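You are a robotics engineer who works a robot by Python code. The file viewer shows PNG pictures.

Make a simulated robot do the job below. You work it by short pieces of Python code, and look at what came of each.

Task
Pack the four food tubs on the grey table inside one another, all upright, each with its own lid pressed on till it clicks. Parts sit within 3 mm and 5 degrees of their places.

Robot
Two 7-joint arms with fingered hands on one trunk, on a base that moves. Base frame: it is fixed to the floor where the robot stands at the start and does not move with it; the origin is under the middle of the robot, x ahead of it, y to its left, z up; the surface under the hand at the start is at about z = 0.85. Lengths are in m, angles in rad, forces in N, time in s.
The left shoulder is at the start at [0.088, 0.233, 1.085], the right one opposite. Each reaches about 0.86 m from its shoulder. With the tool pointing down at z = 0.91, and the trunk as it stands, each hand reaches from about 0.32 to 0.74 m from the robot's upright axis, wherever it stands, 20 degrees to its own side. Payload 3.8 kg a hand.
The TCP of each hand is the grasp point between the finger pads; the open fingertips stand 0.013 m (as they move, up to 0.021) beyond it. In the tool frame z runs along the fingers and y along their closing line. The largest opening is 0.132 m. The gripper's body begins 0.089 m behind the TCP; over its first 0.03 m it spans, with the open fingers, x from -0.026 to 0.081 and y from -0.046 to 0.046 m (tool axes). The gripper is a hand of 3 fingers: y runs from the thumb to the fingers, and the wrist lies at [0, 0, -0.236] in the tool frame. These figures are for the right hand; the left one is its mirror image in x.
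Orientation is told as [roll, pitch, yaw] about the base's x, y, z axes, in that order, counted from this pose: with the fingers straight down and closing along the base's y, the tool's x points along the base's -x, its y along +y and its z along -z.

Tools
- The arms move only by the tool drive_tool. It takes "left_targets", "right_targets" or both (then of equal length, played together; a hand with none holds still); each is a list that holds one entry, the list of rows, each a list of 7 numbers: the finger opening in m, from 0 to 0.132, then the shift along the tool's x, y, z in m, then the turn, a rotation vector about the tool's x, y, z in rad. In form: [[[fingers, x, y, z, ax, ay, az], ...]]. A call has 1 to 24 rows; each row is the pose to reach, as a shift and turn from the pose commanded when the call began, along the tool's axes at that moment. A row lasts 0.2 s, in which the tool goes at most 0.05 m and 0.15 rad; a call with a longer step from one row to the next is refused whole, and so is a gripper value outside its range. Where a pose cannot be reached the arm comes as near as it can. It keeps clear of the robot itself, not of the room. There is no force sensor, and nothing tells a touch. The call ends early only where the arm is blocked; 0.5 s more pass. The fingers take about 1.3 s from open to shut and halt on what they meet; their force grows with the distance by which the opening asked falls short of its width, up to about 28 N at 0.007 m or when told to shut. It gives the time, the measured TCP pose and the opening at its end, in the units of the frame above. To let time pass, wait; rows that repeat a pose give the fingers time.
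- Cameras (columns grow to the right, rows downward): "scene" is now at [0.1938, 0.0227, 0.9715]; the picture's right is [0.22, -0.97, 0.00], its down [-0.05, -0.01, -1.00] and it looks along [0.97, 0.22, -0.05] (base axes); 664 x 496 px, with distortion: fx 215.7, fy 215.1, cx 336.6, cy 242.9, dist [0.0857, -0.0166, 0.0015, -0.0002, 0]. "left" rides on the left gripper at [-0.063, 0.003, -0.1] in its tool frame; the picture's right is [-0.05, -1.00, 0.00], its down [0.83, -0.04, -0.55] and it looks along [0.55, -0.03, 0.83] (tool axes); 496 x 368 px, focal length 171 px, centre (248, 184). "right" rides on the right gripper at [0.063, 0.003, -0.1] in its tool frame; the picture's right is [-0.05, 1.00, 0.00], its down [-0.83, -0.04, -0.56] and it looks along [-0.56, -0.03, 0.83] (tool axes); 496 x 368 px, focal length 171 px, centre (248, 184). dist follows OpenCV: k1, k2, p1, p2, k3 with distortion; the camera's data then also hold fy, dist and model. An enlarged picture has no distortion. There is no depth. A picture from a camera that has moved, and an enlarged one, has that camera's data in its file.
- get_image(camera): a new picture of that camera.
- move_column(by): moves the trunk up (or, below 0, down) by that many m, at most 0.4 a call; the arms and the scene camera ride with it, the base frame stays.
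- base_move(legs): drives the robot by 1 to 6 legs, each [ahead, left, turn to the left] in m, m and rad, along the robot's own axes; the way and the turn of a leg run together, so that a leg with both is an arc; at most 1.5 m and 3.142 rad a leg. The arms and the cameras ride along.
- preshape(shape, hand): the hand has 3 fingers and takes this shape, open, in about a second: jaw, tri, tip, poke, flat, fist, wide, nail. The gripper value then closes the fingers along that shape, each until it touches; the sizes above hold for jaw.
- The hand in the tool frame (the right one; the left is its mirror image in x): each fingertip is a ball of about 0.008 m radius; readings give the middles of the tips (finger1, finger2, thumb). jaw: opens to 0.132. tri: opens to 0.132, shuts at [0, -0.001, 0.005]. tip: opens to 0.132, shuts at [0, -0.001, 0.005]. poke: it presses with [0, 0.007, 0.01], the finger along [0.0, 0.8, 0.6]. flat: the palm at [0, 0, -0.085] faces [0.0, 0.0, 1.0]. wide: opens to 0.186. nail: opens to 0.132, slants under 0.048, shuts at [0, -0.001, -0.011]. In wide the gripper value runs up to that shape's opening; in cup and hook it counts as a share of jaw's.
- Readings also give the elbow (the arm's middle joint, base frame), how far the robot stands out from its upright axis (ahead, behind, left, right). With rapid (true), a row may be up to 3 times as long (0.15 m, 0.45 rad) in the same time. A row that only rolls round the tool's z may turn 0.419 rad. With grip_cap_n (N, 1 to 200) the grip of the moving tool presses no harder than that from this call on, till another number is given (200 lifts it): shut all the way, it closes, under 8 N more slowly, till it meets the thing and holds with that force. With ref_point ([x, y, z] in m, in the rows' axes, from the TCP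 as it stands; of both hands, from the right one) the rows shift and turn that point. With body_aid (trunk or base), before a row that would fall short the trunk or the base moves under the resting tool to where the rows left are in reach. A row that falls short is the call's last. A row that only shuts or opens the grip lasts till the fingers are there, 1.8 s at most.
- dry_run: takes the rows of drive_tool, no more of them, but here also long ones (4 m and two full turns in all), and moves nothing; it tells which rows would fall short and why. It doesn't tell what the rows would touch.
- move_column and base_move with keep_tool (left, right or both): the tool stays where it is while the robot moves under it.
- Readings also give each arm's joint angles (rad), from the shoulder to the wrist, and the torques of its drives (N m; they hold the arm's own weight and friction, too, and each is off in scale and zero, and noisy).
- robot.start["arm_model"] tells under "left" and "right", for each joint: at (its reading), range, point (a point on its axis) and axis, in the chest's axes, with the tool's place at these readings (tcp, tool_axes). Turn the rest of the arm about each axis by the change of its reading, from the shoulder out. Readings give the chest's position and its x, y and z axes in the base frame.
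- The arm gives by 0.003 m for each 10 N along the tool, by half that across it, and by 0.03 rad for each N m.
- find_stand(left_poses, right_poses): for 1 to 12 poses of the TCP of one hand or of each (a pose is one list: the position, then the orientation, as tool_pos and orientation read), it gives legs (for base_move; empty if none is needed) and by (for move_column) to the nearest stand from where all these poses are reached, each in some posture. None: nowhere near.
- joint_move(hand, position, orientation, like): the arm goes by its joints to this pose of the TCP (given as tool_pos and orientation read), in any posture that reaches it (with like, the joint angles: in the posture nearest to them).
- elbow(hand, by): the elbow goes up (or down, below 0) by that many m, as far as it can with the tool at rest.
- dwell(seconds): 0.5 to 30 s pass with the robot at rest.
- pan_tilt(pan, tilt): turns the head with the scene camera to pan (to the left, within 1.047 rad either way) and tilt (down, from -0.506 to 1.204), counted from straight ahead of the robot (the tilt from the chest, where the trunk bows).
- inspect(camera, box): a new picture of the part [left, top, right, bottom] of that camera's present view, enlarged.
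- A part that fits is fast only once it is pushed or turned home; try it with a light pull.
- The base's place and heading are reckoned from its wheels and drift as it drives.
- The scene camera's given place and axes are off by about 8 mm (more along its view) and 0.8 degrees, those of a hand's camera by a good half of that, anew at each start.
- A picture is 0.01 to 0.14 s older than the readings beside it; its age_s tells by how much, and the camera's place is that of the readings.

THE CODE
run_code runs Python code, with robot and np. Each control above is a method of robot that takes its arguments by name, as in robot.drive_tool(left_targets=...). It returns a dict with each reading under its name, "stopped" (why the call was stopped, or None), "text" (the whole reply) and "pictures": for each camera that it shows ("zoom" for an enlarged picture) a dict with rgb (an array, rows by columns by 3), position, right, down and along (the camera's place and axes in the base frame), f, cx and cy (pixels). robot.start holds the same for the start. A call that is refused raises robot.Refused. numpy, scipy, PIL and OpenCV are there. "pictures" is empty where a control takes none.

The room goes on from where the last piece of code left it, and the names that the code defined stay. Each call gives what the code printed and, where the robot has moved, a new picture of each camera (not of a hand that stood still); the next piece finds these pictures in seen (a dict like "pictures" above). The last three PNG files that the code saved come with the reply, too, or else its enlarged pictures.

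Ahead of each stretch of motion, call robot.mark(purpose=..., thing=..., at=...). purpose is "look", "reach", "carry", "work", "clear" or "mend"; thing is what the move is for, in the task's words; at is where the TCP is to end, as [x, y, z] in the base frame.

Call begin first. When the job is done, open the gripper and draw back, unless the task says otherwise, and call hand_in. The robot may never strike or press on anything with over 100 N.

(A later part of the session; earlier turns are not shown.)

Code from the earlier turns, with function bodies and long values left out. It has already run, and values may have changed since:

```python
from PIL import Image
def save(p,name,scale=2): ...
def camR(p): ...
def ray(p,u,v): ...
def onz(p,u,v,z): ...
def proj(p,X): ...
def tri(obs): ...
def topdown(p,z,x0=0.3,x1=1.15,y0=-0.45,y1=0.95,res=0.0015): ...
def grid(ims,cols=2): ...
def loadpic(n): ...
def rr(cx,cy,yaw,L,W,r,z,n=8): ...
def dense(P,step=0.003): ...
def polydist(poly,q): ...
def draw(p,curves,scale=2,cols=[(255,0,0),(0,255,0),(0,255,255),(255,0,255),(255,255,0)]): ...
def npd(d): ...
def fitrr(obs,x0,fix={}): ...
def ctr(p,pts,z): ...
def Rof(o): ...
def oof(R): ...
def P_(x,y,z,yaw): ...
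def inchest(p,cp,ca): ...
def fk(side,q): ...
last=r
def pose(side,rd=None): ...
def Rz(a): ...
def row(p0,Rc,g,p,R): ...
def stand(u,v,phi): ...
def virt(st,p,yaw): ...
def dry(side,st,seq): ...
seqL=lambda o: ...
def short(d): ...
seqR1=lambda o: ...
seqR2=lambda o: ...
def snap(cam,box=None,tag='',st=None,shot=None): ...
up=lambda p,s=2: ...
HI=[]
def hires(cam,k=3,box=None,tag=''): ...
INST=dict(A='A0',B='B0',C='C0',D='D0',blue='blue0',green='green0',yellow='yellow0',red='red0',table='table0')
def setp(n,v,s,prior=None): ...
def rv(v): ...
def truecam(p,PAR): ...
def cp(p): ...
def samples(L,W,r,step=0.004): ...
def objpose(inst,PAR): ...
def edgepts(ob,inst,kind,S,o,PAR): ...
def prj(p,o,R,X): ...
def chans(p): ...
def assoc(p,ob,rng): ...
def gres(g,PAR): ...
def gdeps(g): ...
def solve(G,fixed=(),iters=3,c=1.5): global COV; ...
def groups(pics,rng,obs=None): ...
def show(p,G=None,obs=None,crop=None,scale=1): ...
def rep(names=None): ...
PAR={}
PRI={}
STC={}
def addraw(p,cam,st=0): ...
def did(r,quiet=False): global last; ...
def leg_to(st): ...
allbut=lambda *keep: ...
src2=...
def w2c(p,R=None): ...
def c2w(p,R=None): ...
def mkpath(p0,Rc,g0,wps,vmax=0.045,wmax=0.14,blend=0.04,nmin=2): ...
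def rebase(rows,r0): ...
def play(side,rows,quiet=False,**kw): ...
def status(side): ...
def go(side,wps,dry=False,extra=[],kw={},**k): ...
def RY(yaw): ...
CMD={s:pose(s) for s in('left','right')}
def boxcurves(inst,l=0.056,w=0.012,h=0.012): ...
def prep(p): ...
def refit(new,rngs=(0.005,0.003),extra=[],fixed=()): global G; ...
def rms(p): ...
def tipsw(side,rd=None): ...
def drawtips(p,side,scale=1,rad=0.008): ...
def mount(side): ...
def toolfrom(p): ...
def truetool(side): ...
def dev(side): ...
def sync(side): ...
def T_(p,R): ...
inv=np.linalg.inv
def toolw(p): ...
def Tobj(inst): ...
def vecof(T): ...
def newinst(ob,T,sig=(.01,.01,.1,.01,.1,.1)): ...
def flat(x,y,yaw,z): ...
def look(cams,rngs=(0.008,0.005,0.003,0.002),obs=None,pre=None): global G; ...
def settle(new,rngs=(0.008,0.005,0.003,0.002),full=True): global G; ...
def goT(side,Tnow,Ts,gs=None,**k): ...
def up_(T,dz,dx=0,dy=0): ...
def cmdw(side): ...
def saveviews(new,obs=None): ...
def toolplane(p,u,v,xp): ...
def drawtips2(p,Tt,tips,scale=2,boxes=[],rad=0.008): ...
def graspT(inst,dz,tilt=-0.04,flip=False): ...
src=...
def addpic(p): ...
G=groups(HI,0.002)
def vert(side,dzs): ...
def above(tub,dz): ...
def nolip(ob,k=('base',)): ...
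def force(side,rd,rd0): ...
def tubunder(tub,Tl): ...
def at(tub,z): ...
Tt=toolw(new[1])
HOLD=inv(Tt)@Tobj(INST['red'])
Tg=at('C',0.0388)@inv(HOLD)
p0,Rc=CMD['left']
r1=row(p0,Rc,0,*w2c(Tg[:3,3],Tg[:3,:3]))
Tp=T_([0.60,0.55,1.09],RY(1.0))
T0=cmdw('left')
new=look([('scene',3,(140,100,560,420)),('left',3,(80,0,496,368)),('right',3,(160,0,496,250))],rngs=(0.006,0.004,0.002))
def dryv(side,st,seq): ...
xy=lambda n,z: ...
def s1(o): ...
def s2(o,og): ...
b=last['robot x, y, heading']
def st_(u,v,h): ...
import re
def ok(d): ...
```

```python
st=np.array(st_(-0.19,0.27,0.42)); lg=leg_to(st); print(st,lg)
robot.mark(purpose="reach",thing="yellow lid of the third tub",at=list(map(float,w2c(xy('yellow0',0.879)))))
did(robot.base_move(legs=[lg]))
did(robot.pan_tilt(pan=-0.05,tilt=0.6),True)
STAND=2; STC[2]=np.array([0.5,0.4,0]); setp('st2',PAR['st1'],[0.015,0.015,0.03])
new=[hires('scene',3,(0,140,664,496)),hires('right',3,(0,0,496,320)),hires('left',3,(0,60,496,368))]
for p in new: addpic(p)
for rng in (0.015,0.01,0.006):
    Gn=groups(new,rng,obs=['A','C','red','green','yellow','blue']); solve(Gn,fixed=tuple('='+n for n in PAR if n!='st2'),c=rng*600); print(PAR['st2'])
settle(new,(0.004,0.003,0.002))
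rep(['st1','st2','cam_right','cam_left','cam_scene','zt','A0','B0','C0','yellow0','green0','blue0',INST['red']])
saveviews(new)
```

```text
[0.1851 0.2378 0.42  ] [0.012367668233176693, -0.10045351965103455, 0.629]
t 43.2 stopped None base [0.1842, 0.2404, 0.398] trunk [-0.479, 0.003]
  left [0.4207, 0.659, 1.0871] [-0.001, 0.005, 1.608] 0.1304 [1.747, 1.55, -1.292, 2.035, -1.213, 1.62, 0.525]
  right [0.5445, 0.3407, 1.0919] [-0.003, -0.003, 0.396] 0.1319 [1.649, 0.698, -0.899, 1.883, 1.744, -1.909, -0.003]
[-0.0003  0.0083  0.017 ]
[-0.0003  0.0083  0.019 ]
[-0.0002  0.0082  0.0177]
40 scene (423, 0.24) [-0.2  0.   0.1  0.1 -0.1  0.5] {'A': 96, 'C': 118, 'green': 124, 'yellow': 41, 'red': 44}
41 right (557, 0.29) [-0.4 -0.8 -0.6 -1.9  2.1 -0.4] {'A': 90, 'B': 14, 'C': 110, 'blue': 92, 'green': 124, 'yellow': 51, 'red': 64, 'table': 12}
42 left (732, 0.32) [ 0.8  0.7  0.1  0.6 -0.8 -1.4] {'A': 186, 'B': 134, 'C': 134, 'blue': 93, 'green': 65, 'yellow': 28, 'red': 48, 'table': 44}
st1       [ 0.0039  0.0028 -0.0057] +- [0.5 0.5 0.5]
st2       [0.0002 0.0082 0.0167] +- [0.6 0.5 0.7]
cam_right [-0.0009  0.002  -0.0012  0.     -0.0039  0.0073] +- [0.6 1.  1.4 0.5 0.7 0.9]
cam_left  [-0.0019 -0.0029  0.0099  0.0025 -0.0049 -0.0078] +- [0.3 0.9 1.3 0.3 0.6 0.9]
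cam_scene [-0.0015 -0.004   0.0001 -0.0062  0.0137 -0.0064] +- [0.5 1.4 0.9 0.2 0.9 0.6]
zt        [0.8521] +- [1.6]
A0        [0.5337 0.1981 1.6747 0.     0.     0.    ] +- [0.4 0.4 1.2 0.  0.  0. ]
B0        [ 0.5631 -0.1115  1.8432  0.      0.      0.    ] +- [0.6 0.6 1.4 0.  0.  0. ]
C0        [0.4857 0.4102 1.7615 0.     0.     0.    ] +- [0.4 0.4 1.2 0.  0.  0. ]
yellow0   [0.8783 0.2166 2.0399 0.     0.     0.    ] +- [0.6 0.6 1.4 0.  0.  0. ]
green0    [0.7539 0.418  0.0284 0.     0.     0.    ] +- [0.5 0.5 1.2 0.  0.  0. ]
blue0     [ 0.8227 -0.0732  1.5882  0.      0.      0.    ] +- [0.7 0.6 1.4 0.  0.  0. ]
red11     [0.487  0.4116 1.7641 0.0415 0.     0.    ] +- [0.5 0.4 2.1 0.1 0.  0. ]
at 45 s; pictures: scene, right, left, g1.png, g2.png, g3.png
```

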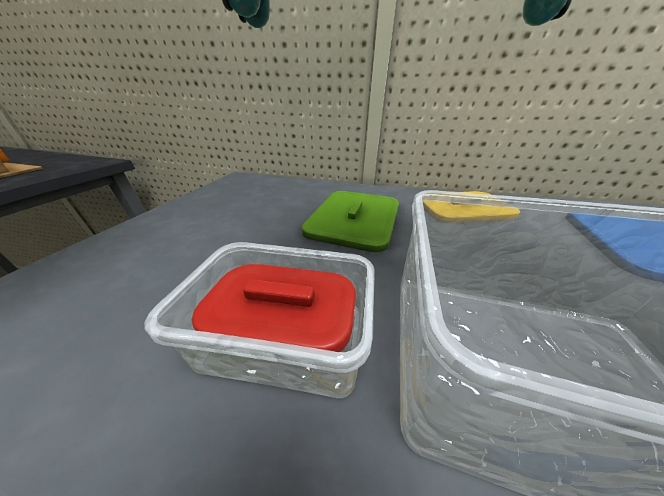

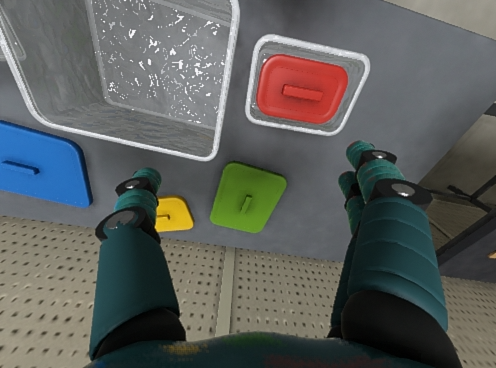

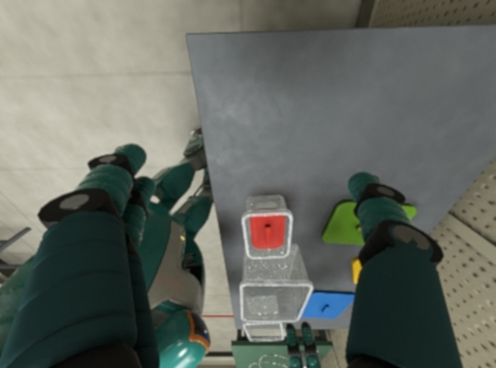

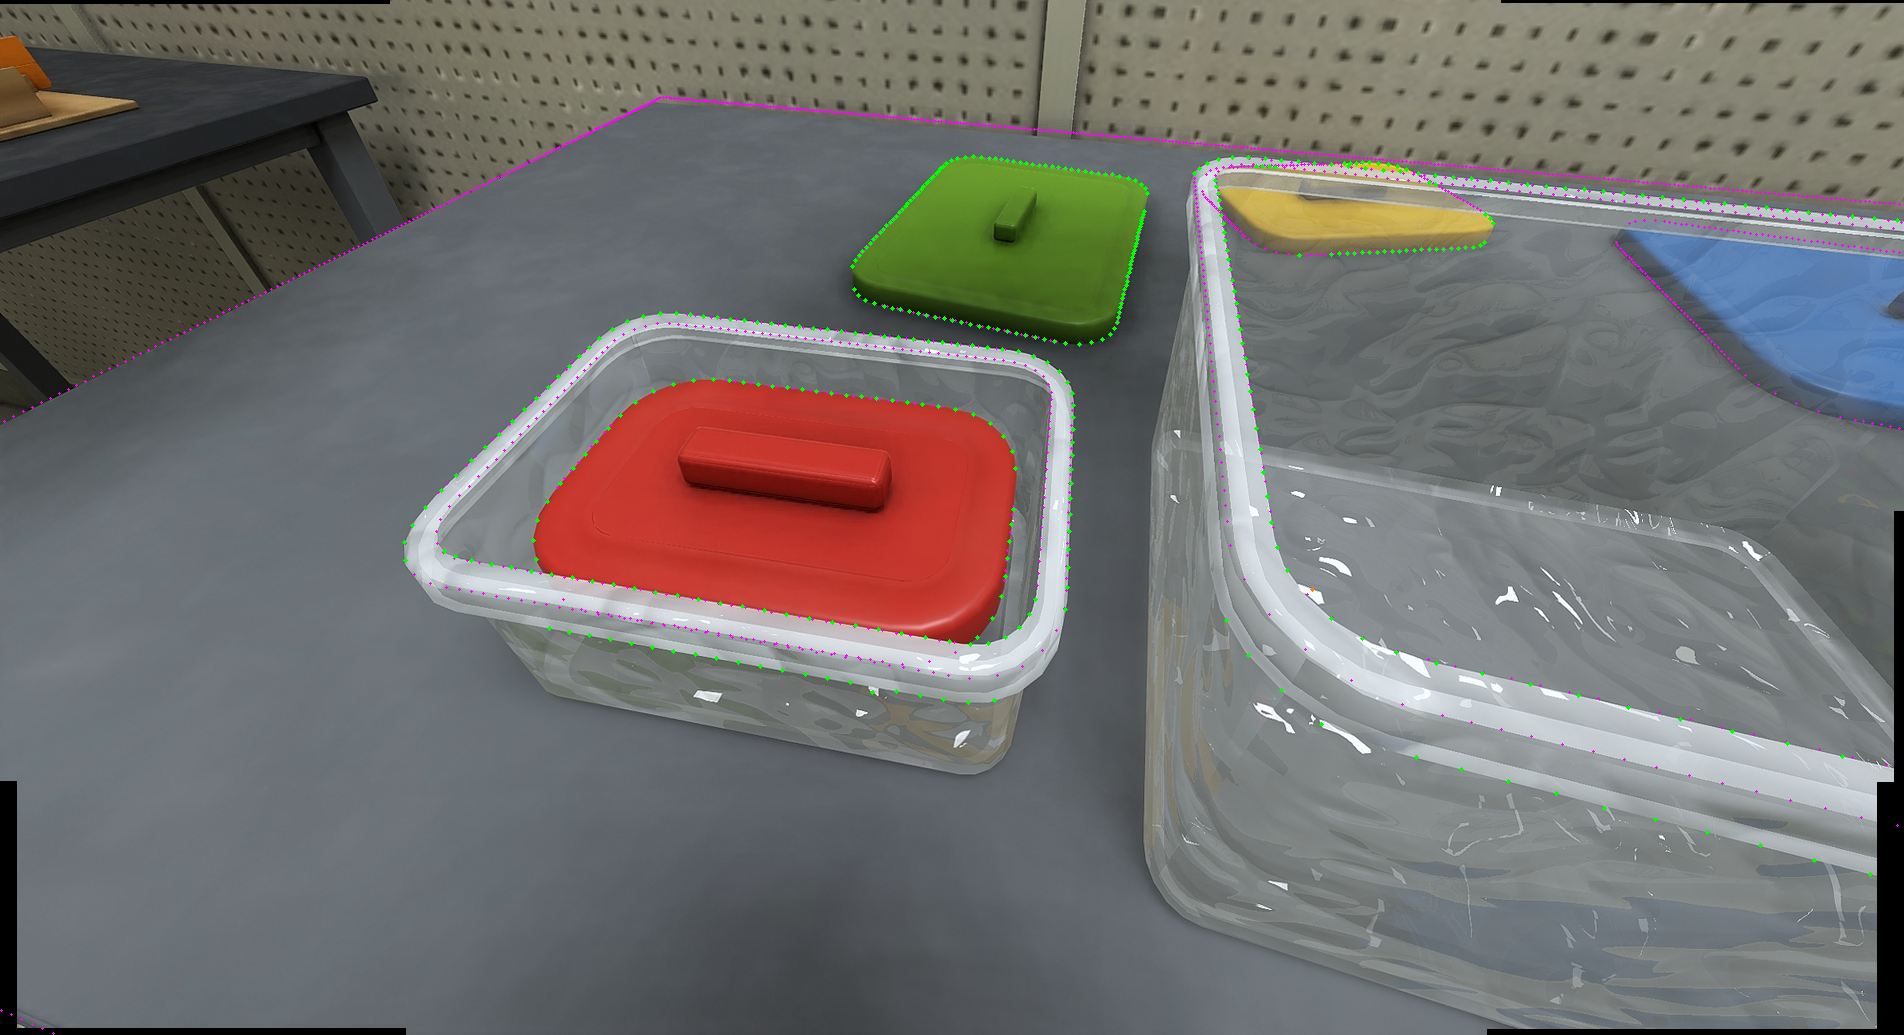

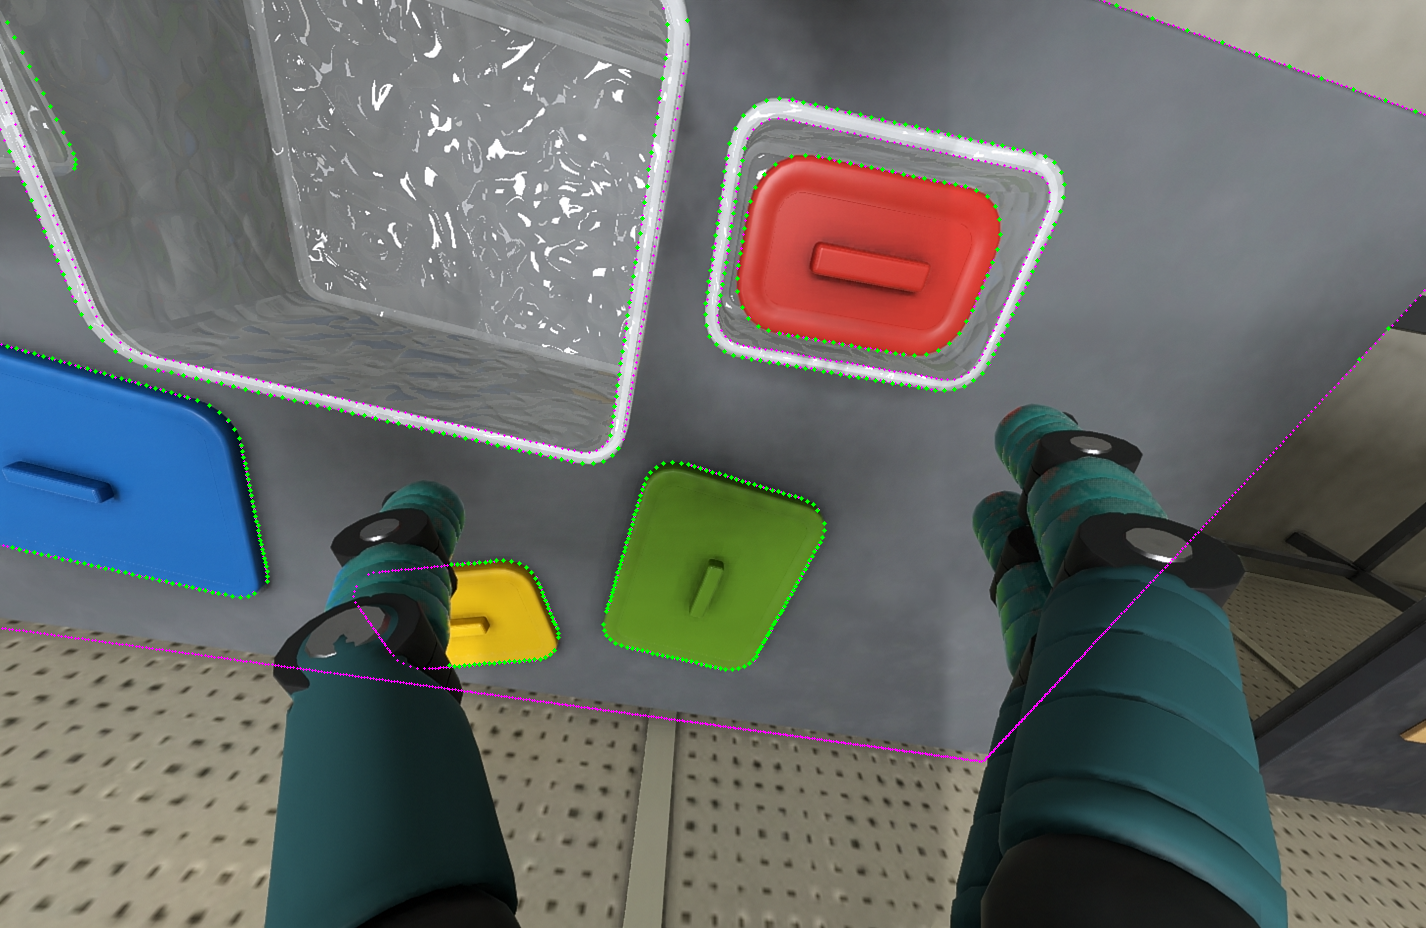

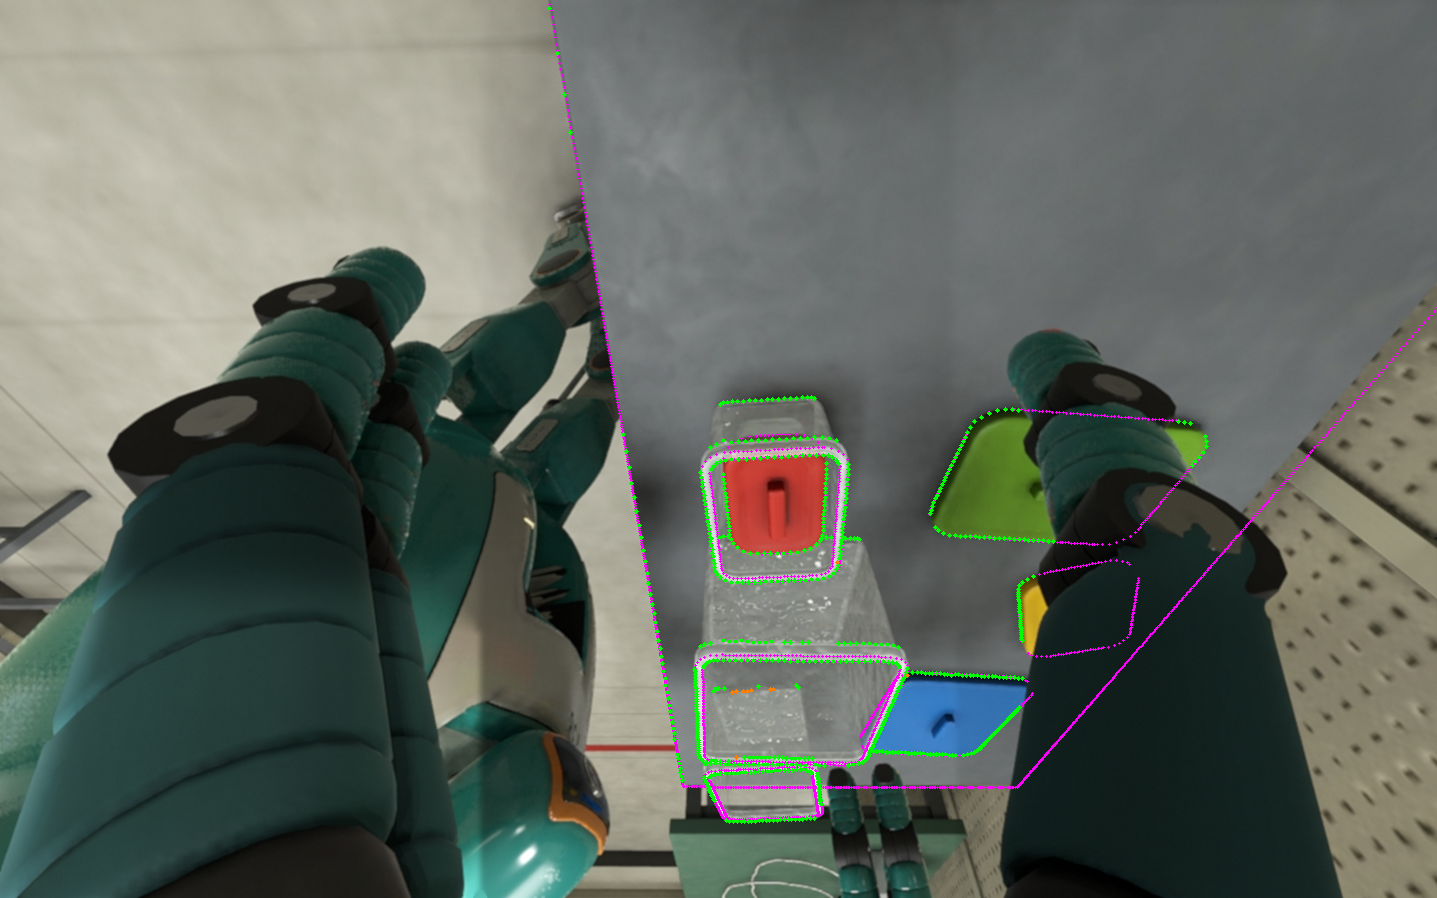

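```python
CMD={s:pose(s) for s in('left','right')}
Tt=toolw(new[1]); Tg=graspT('yellow0',0.0150,flip=True)
T1=up_(Tg,0.17,-0.13,0.04); T1[:3,:3]=RY(-0.65)
goT('right',Tt,[T1,up_(Tg,0.07),up_(Tg,0.018)],gs=[0.05,0.022,0.022],vmax=0.042,blend=0.04)
new=look([('scene',3,(250,140,664,400)),('right',3,(0,40,496,368))],rngs=(0.005,0.003,0.002))
rep(['yellow0','cam_right','zt','lid']); Tt=toolw(new[1]); print(inv(Tt)@graspT('yellow0',0.015,flip=True),'true-cmd',(Tt-cmdw('right'))[:3,3]*1000)
saveviews(new)
```

```text
15 rows; every row is in reach
t 48.0 right pos [0.876  0.2012 0.8977] ori [0.042, 0.0, -1.118] gap 0.0203 meas-cmd mm [ 1.1 -0.9  0.9] mrad [ 0.9 -1.8  0.3]
  tips [[0.0125, 0.0156, 0.0043], [-0.0117, 0.0156, 0.0046], [-0.0003, -0.013, 0.0023]] q [1.424, 0.787, -1.19, 0.833, 1.496, -1.45, 0.271] tau [26.29, 7.15, 3.36, 1.46, -0.21, 0.08, 0.1] trunk [-0.479, 0.003]
43 scene (346, 0.2) [-0.1  0.   0.3  0.2 -0.2  0.4] {'A': 90, 'C': 74, 'green': 124, 'yellow': 27, 'red': 31}
44 right (154, 0.19) [-1.3 -0.9  0.6 -0.5 -0.9  0.7] {'B': 15, 'blue': 85, 'yellow': 54}
yellow0   [0.8788 0.2165 2.0409 0.     0.     0.    ] +- [0.5 0.6 1.3 0.  0.  0. ]
cam_right [-0.0016  0.0024 -0.0013 -0.0001 -0.0037  0.0069] +- [0.4 0.9 1.4 0.5 0.6 0.8]
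zt        [0.8523] +- [1.6]
lid       [ 0.0117  0.0014 -0.001 ] +- [0.1 0.1 0.1]
[[ 1.      0.0001  0.      0.0005]
 [-0.0001  1.     -0.0009 -0.0002]
 [-0.      0.0009  1.      0.0178]
 [ 0.      0.      0.      1.    ]] true-cmd [ 0.5625 -1.0412 -0.0339]
at 48 s; pictures: scene, right, g1.png, g2.png
```

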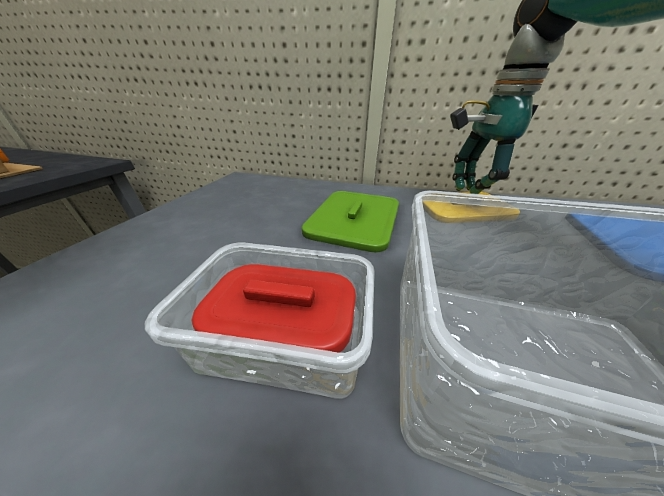

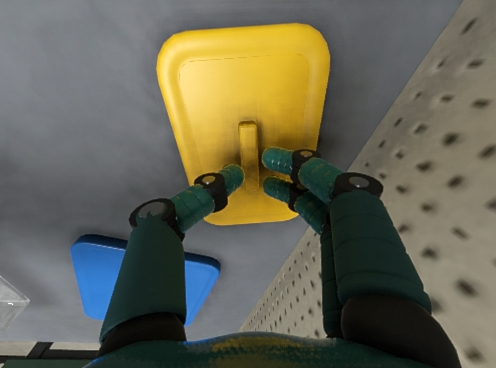

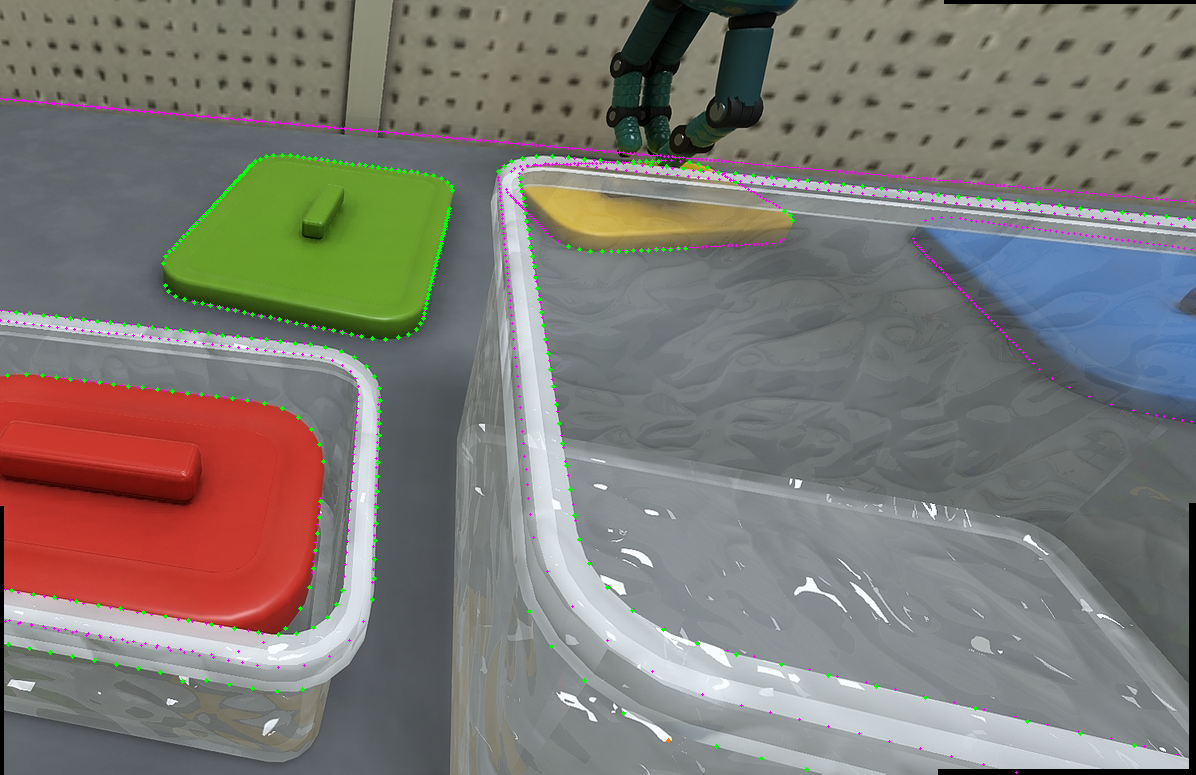

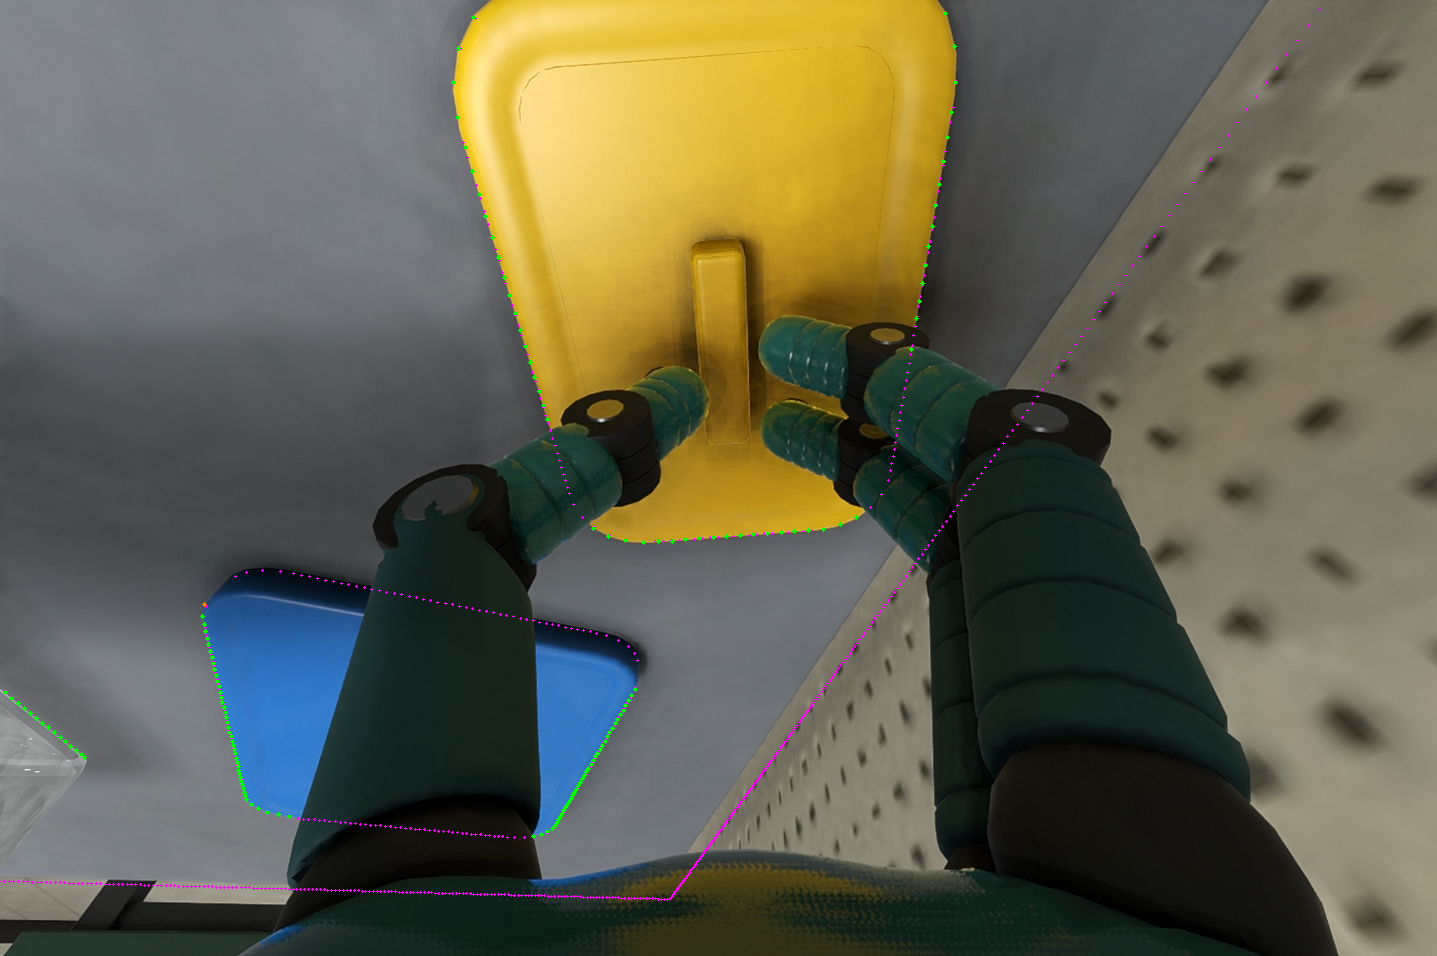

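```python
CMD['right']=w2c(Tt[:3,3],Tt[:3,:3])
play('right',[[0.026,0,0,0.001,0,0,0],[0.026,0,0,0.003,0,0,0]])
b=snap('right',[165,110,335,236]); Image.fromarray(up(b)).save('g1.png')
```

```text
t 48.7 right pos [0.8748 0.2026 0.8929] ori [0.042, -0.002, -1.118] gap 0.0248 meas-cmd mm [-0.7  1.5 -0.9] mrad [-1.3 -1.8 -0.7]
  tips [[0.012, 0.0217, 0.0049], [-0.0117, 0.0212, 0.0045], [0.0007, -0.0223, 0.0045]] q [1.421, 0.784, -1.19, 0.831, 1.492, -1.443, 0.272] tau [26.11, 6.91, 3.62, 1.53, -0.2, 0.0, 0.09] trunk [-0.479, 0.003]
at 49 s; pictures: scene, right, g1.png
```

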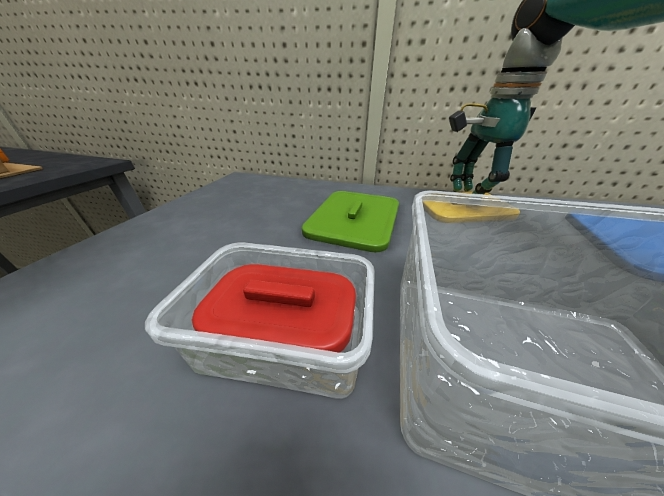

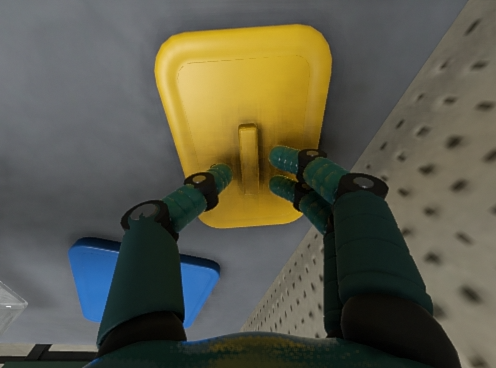

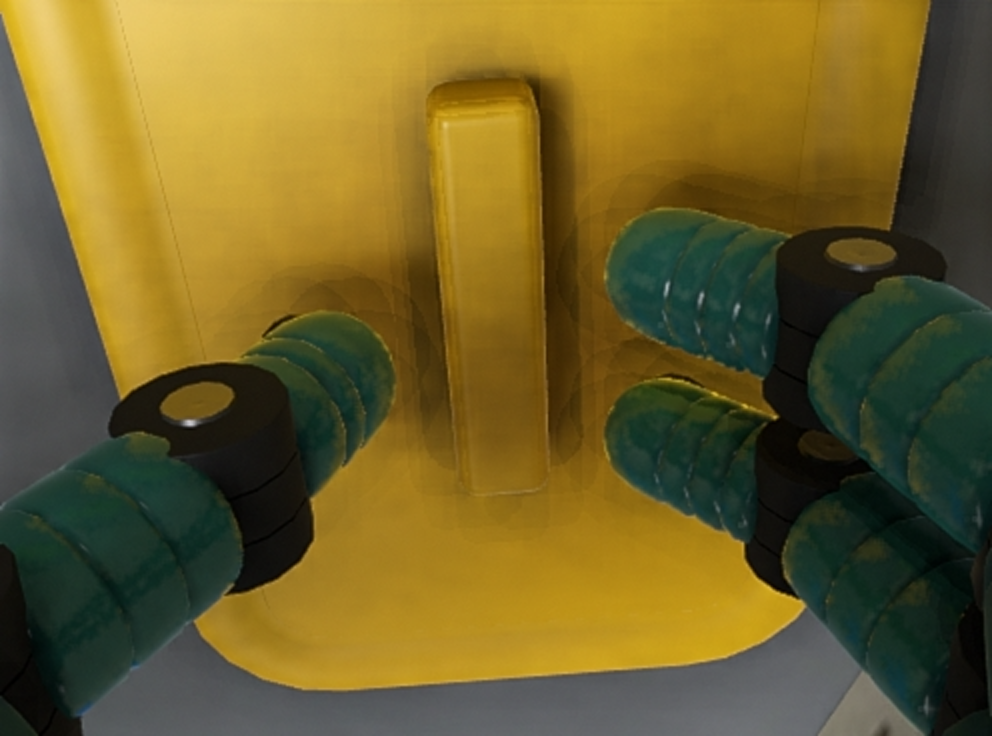

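```python
PRI['zt']=(np.array([0.8516]),np.array([1e-5])); solve(G,iters=2); rep(['zt','cam_left','cam_right'])
for i in (12,14): print(toolw(HI[i])[2,3]-PAR['zt'][0]-PAR['lid'][0])
T0=toolw(HI[44])@T_([0,0,0.003],np.eye(3)); Tg=graspT('yellow0',0.0148,flip=True); print((inv(T0)@Tg)[:3,3])
goT('right',T0,[Tg],vmax=0.008)
play('right',[[0,0,0,0,0,0,0]],grip_cap_n=10)
newinst('yellow',Tobj('yellow0'),(.005,.005,.05,.0005,.01,.01))
new=look([('right',3,(0,0,496,368))],rngs=(0.004,0.002))
Tt=toolw(new[0]); HOLD=inv(Tt)@Tobj(INST['yellow']); print(HOLD,'true-cmd',(Tt-cmdw('right'))[:3,3]*1000)
b=snap('right',[165,110,335,236]); Image.fromarray(up(b)).save('g1.png')
```

```text
zt        [0.8516] +- [0.]
cam_left  [-0.0018 -0.003   0.0102  0.0024 -0.0045 -0.0084] +- [0.3 0.3 0.3 0.3 0.5 0.7]
cam_right [-0.0016  0.0021 -0.0007 -0.0001 -0.0036  0.0068] +- [0.4 0.4 0.4 0.5 0.6 0.8]
0.01582455860512854
0.01595265507866838
[ 0.0005 -0.0002  0.0157]
3 rows; every row is in reach
t 49.6 right pos [0.8741 0.2024 0.8785] ori [0.042, -0.002, -1.118] gap 0.0252 meas-cmd mm [-1.6  0.7  0.4] mrad [-0.9 -2.7 -1. ]
  tips [[0.012, 0.0217, 0.0049], [-0.0117, 0.0212, 0.0045], [0.0007, -0.0223, 0.0045]] q [1.4, 0.768, -1.19, 0.817, 1.484, -1.422, 0.265] tau [25.13, 6.72, 3.85, 1.11, -0.29, 0.14, 0.06] trunk [-0.479, 0.003]
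t 50.7 right pos [0.8742 0.2023 0.8782] ori [0.042, -0.002, -1.118] gap 0.01 meas-cmd mm [-1.5  0.6  0.1] mrad [-0.9 -2.7 -1. ]
  tips [[0.0116, 0.0142, 0.0047], [-0.0123, 0.014, 0.0056], [0.0003, -0.0131, 0.0034]] q [1.4, 0.768, -1.19, 0.817, 1.484, -1.421, 0.265] tau [25.49, 7.66, 3.7, 1.29, -0.24, 0.02, 0.04] trunk [-0.479, 0.003]
45 right (167, 0.12) [-1.2  1.1  0.1 -0.8  0.   0.6] {'B': 8, 'blue': 89, 'yellow': 70}
[[ 1.      0.0014  0.0019 -0.0015]
 [ 0.0014 -0.9991  0.0422  0.0001]
 [ 0.002  -0.0422 -0.9991  0.0268]
 [ 0.      0.      0.      1.    ]] true-cmd [-1.0874 -0.3572  0.1205]
at 51 s; pictures: scene, right, g1.png
```

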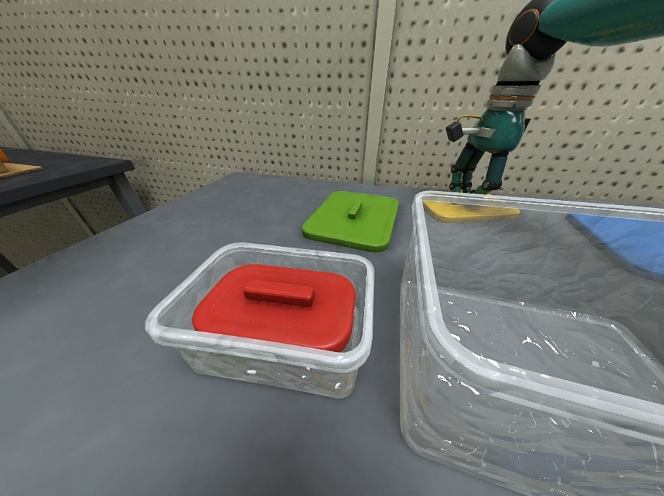

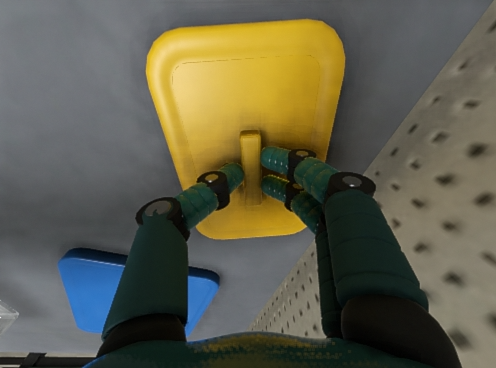

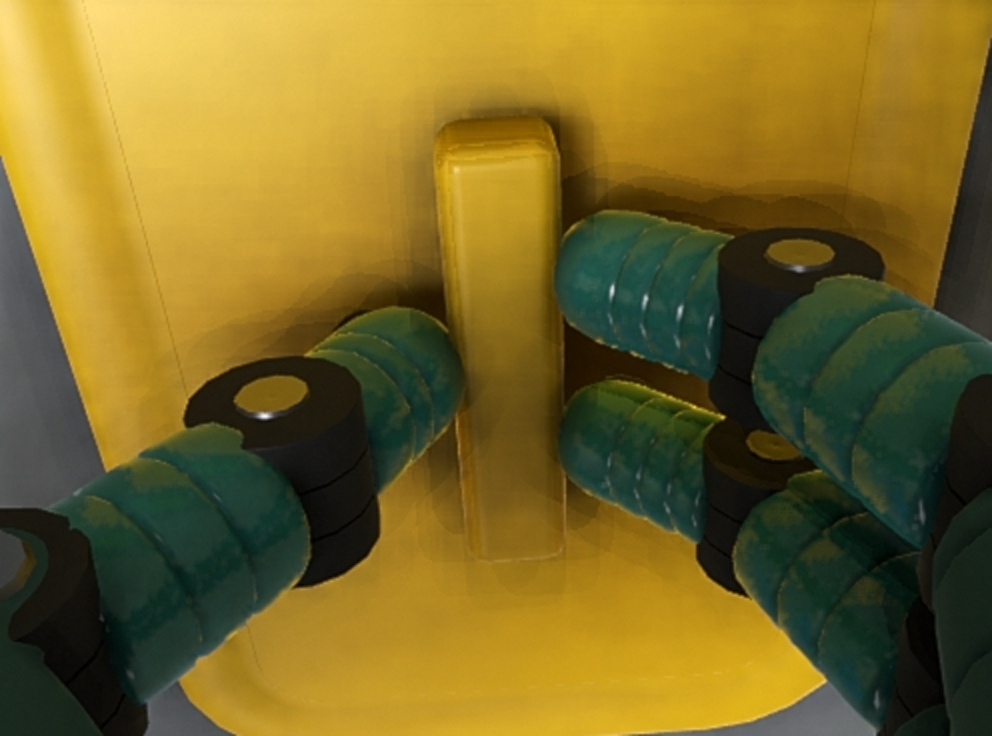

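```python
src2=src2.replace("blend=0.04,nmin=2):","blend=0.04,nmin=2,ein=(0.4,0.8),eout=(0.66,0.33)):").replace("k=np.arange(n); w=np.minimum(1,np.minimum((k+1)/2.5,(n-k)/3.0)); st=w/w.sum()*T","w=np.minimum((list(ein)+[1]*n)[:n],([1]*n+list(eout))[-n:]); st=w/w.sum()*T").replace("if st.max()<=1.0001: break","if (st/w).max()<=1.0001: break")
open('mv.py','w').write(src2); exec(src2)
SOFT=dict(ein=(0.1,0.22,0.4,0.7),eout=(0.7,0.4,0.2))
Tg=above('C',0.012)@inv(HOLD)
robot.mark(purpose="carry",thing="yellow lid onto the third tub",at=list(map(float,w2c(Tg[:3,3]-[0,0,0.02]))))
T1=up_(Tt,0.06); T2=up_(Tt,0.145,-0.13,0.065); T3=up_(Tg,0.062)
goT('right',Tt,[T1,T2,T3,Tg],vmax=0.038,blend=0.03,**SOFT)
Tt=cmdw('right'); newinst('yellow',Tt@HOLD); INST['red']=None
new=look([('scene',3,(60,100,520,420)),('right',3,(0,0,496,368)),('left',3,(170,130,400,368))],rngs=(0.006,0.004,0.002))
rep([INST['yellow'],'C0']); Tt=toolw(new[1]); HOLD=inv(Tt)@Tobj(INST['yellow']); print(HOLD, 'true-cmd',(Tt-cmdw('right'))[:3,3]*1000)
saveviews(new)
```

```text
20 rows; every row is in reach
t 55.0 right pos [0.4841 0.4068 0.9609] ori [0.039, 0.004, -1.395] gap 0.0107 meas-cmd mm [-0.5  3.9 -0.1] mrad [ 1.5  3.5 -1.6]
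  tips [[0.0124, 0.0131, 0.0042], [-0.0116, 0.0131, 0.0053], [0.0003, -0.0131, 0.0034]] q [1.663, 0.494, -1.279, 1.892, 1.541, -1.569, 1.955] tau [21.35, 4.8, 5.26, 0.94, -0.26, 0.02, 0.03] trunk [-0.479, 0.003]
46 scene (253, 0.09) [-0.  -0.   0.1 -0.1 -0.2  0.4] {'A': 62, 'C': 21, 'green': 97, 'yellow': 73}
47 right (304, 0.39) [-0.  -0.6 -0.9 -1.4 -0.4  0.8] {'A': 88, 'B': 23, 'C': 8, 'blue': 14, 'green': 78, 'yellow': 70, 'table': 23}
48 left (415, 0.25) [ 0.2  0.8  0.2  0.1 -0.9 -2.6] {'A': 111, 'B': 4, 'C': 35, 'blue': 90, 'green': 54, 'yellow': 80, 'table': 41}
yellow2   [ 0.4853  0.4133  1.7629  0.0833 -0.0017 -0.0067] +- [0.4 0.4 1.7 0.1 1.9 1.3]
C0        [0.4857 0.4101 1.7629 0.     0.     0.    ] +- [0.4 0.4 0.9 0.  0.  0. ]
[[ 1.      0.0006 -0.0049 -0.0013]
 [ 0.0008 -0.9994  0.0357 -0.0008]
 [-0.0049 -0.0357 -0.9994  0.026 ]
 [ 0.      0.      0.      1.    ]] true-cmd [ 0.4561  3.1815 -0.1191]
at 55 s; pictures: scene, right, g1.png, g2.png, g3.png
```

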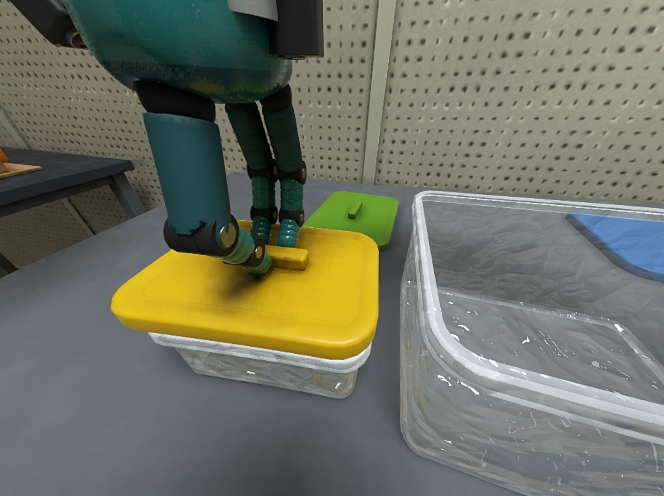

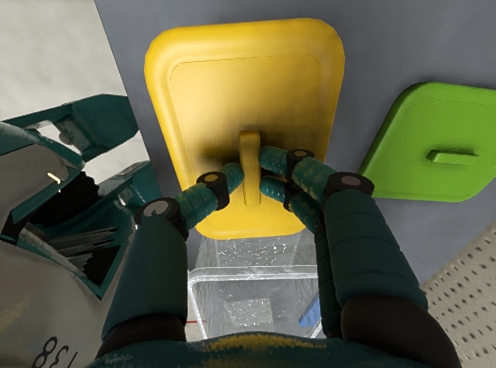

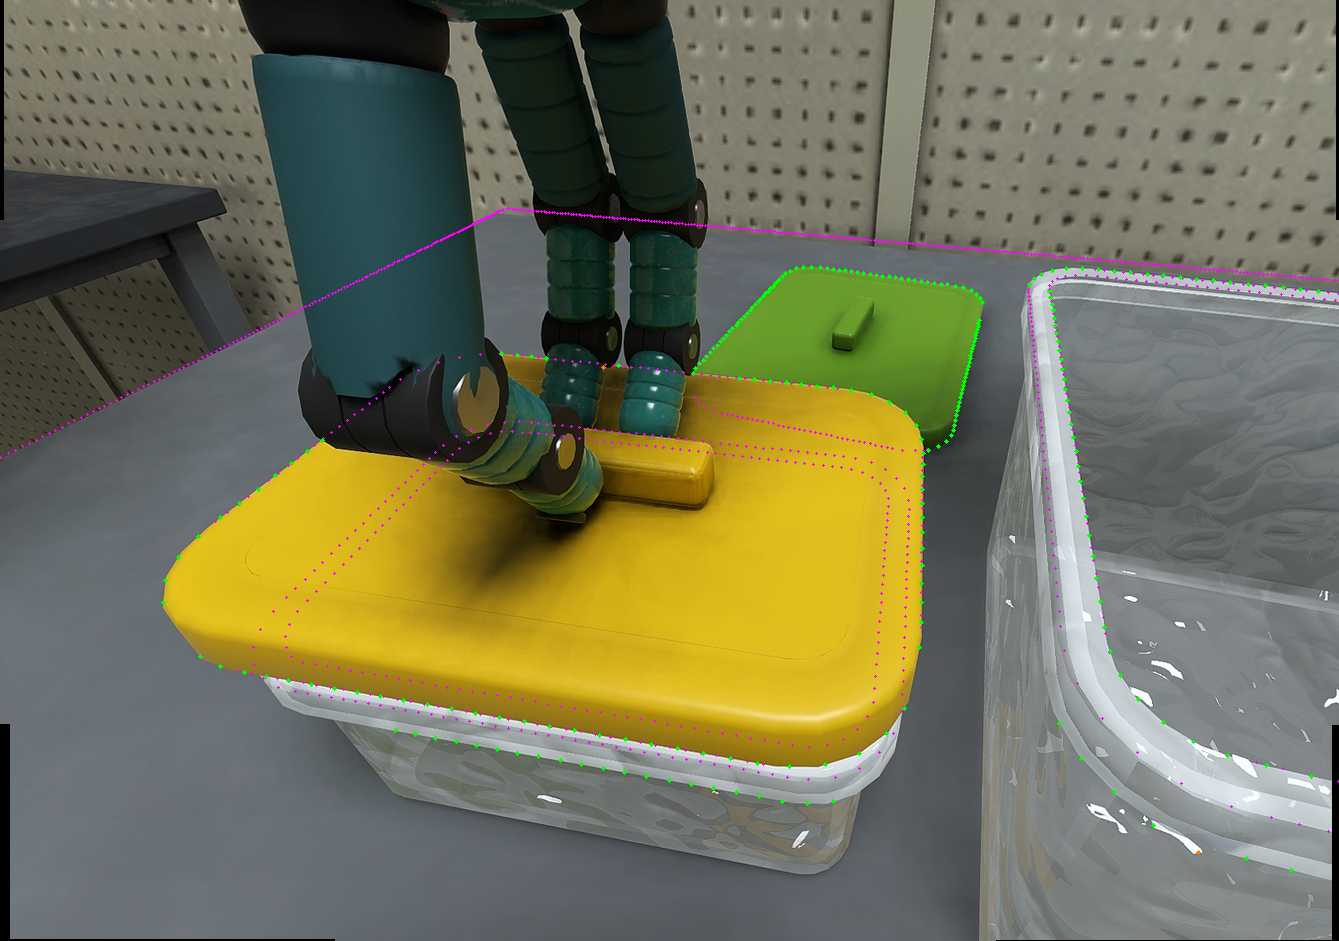

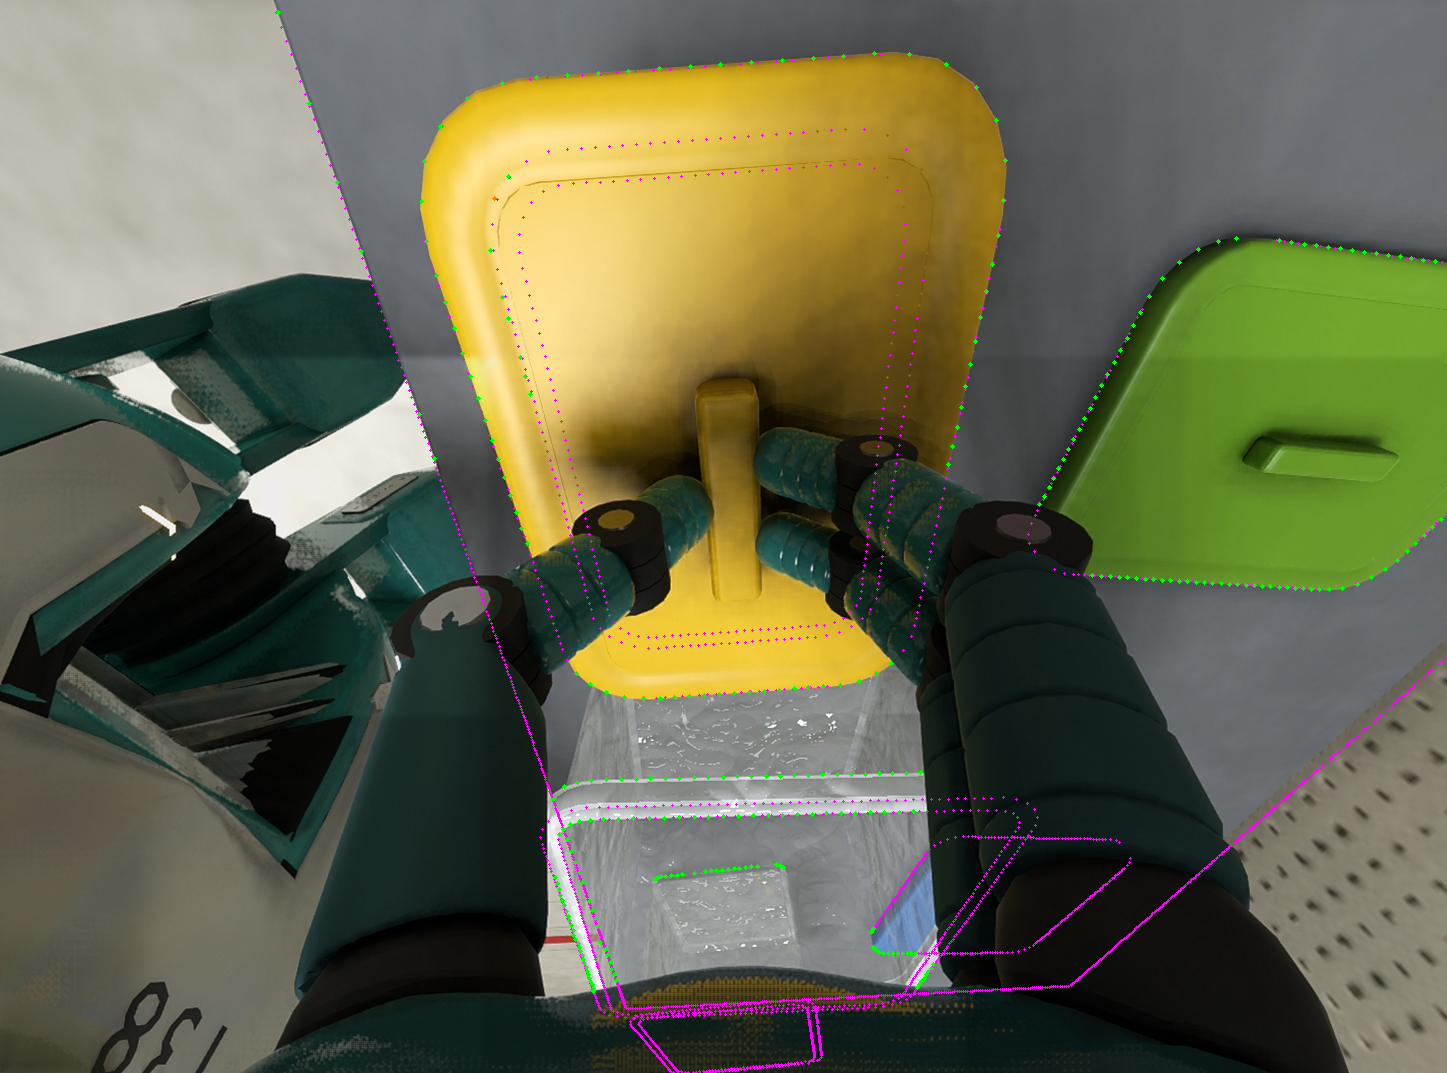

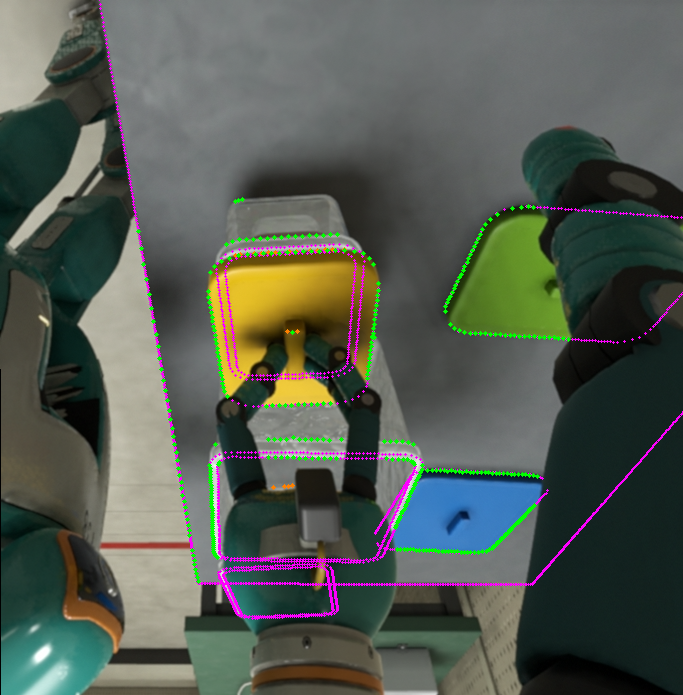

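```python
src=src.replace("ch['g']=f.min(2)","ch['g']=f.min(2); ch['sat']=f.max(2)-f.min(2)").replace("            if kind in('out','in') and I[k,max(0,j-8):j].max()<125: continue","            if kind in('out','in') and I[k,max(0,j-8):j].max()<125: continue\n            if ob in TUBS and smp(ch['sat'],Q[k,j-4:j-3])[0]>45: continue")
open('ba.py','w').write(src); exec(src)
for p in HI: p.pop('ch',None)
Tg=above('C',0.002)@inv(HOLD); Tc=Tt.copy(); Tc[:2,3]=0.75*Tt[:2,3]+0.25*cmdw('right')[:2,3]
goT('right',Tc,[Tg],vmax=0.005,ein=(0.7,),eout=(0.6,))
Tt=cmdw('right'); newinst('yellow',Tt@HOLD)
CAMS=[('scene',3,(60,100,520,420)),('right',3,(0,0,496,368)),('left',3,(170,130,400,368))]
new=look(CAMS,rngs=(0.006,0.004,0.002))
rep([INST['yellow'],'C0']); Tt=toolw(new[1]); HOLD=inv(Tt)@Tobj(INST['yellow']); print(HOLD, 'true-cmd',(Tt-cmdw('right'))[:3,3]*1000)
saveviews(new[:1])
```

```text
3 rows; every row is in reach
t 56.0 right pos [0.487  0.4025 0.9511] ori [0.039, -0.003, -1.393] gap 0.0107 meas-cmd mm [ 1.5 -0.5  0.9] mrad [ 2.5 -2.9  1.3]
  tips [[0.0124, 0.0131, 0.0042], [-0.0116, 0.0131, 0.0053], [0.0003, -0.0131, 0.0034]] q [1.646, 0.496, -1.295, 1.899, 1.522, -1.564, 1.955] tau [20.53, 4.69, 4.8, 1.42, -0.31, -0.05, 0.04] trunk [-0.479, 0.003]
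49 scene (245, 0.11) [-0.   0.   0.2 -0.2 -0.1  0.3] {'A': 62, 'C': 21, 'green': 90, 'yellow': 72}
50 right (272, 0.32) [-0.4  0.4 -0.4 -3.1 -0.   1.7] {'A': 72, 'B': 23, 'blue': 17, 'green': 72, 'yellow': 70, 'table': 18}
51 left (419, 0.23) [ 0.1  0.7  0.   0.2 -0.6 -2. ] {'A': 107, 'B': 25, 'C': 21, 'blue': 92, 'green': 55, 'yellow': 79, 'table': 40}
yellow3   [ 0.4868  0.4095  1.7626  0.073  -0.0034  0.0016] +- [0.4 0.4 1.6 0.1 2.  1.3]
C0        [0.4857 0.4101 1.7628 0.     0.     0.    ] +- [0.4 0.4 0.9 0.  0.  0. ]
[[ 1.      0.0012 -0.0035 -0.0014]
 [ 0.0014 -0.9994  0.0354 -0.0008]
 [-0.0034 -0.0354 -0.9994  0.026 ]
 [ 0.      0.      0.      1.    ]] true-cmd [ 1.0145 -0.5378  0.4258]
at 56 s; pictures: scene, right, g1.png
```

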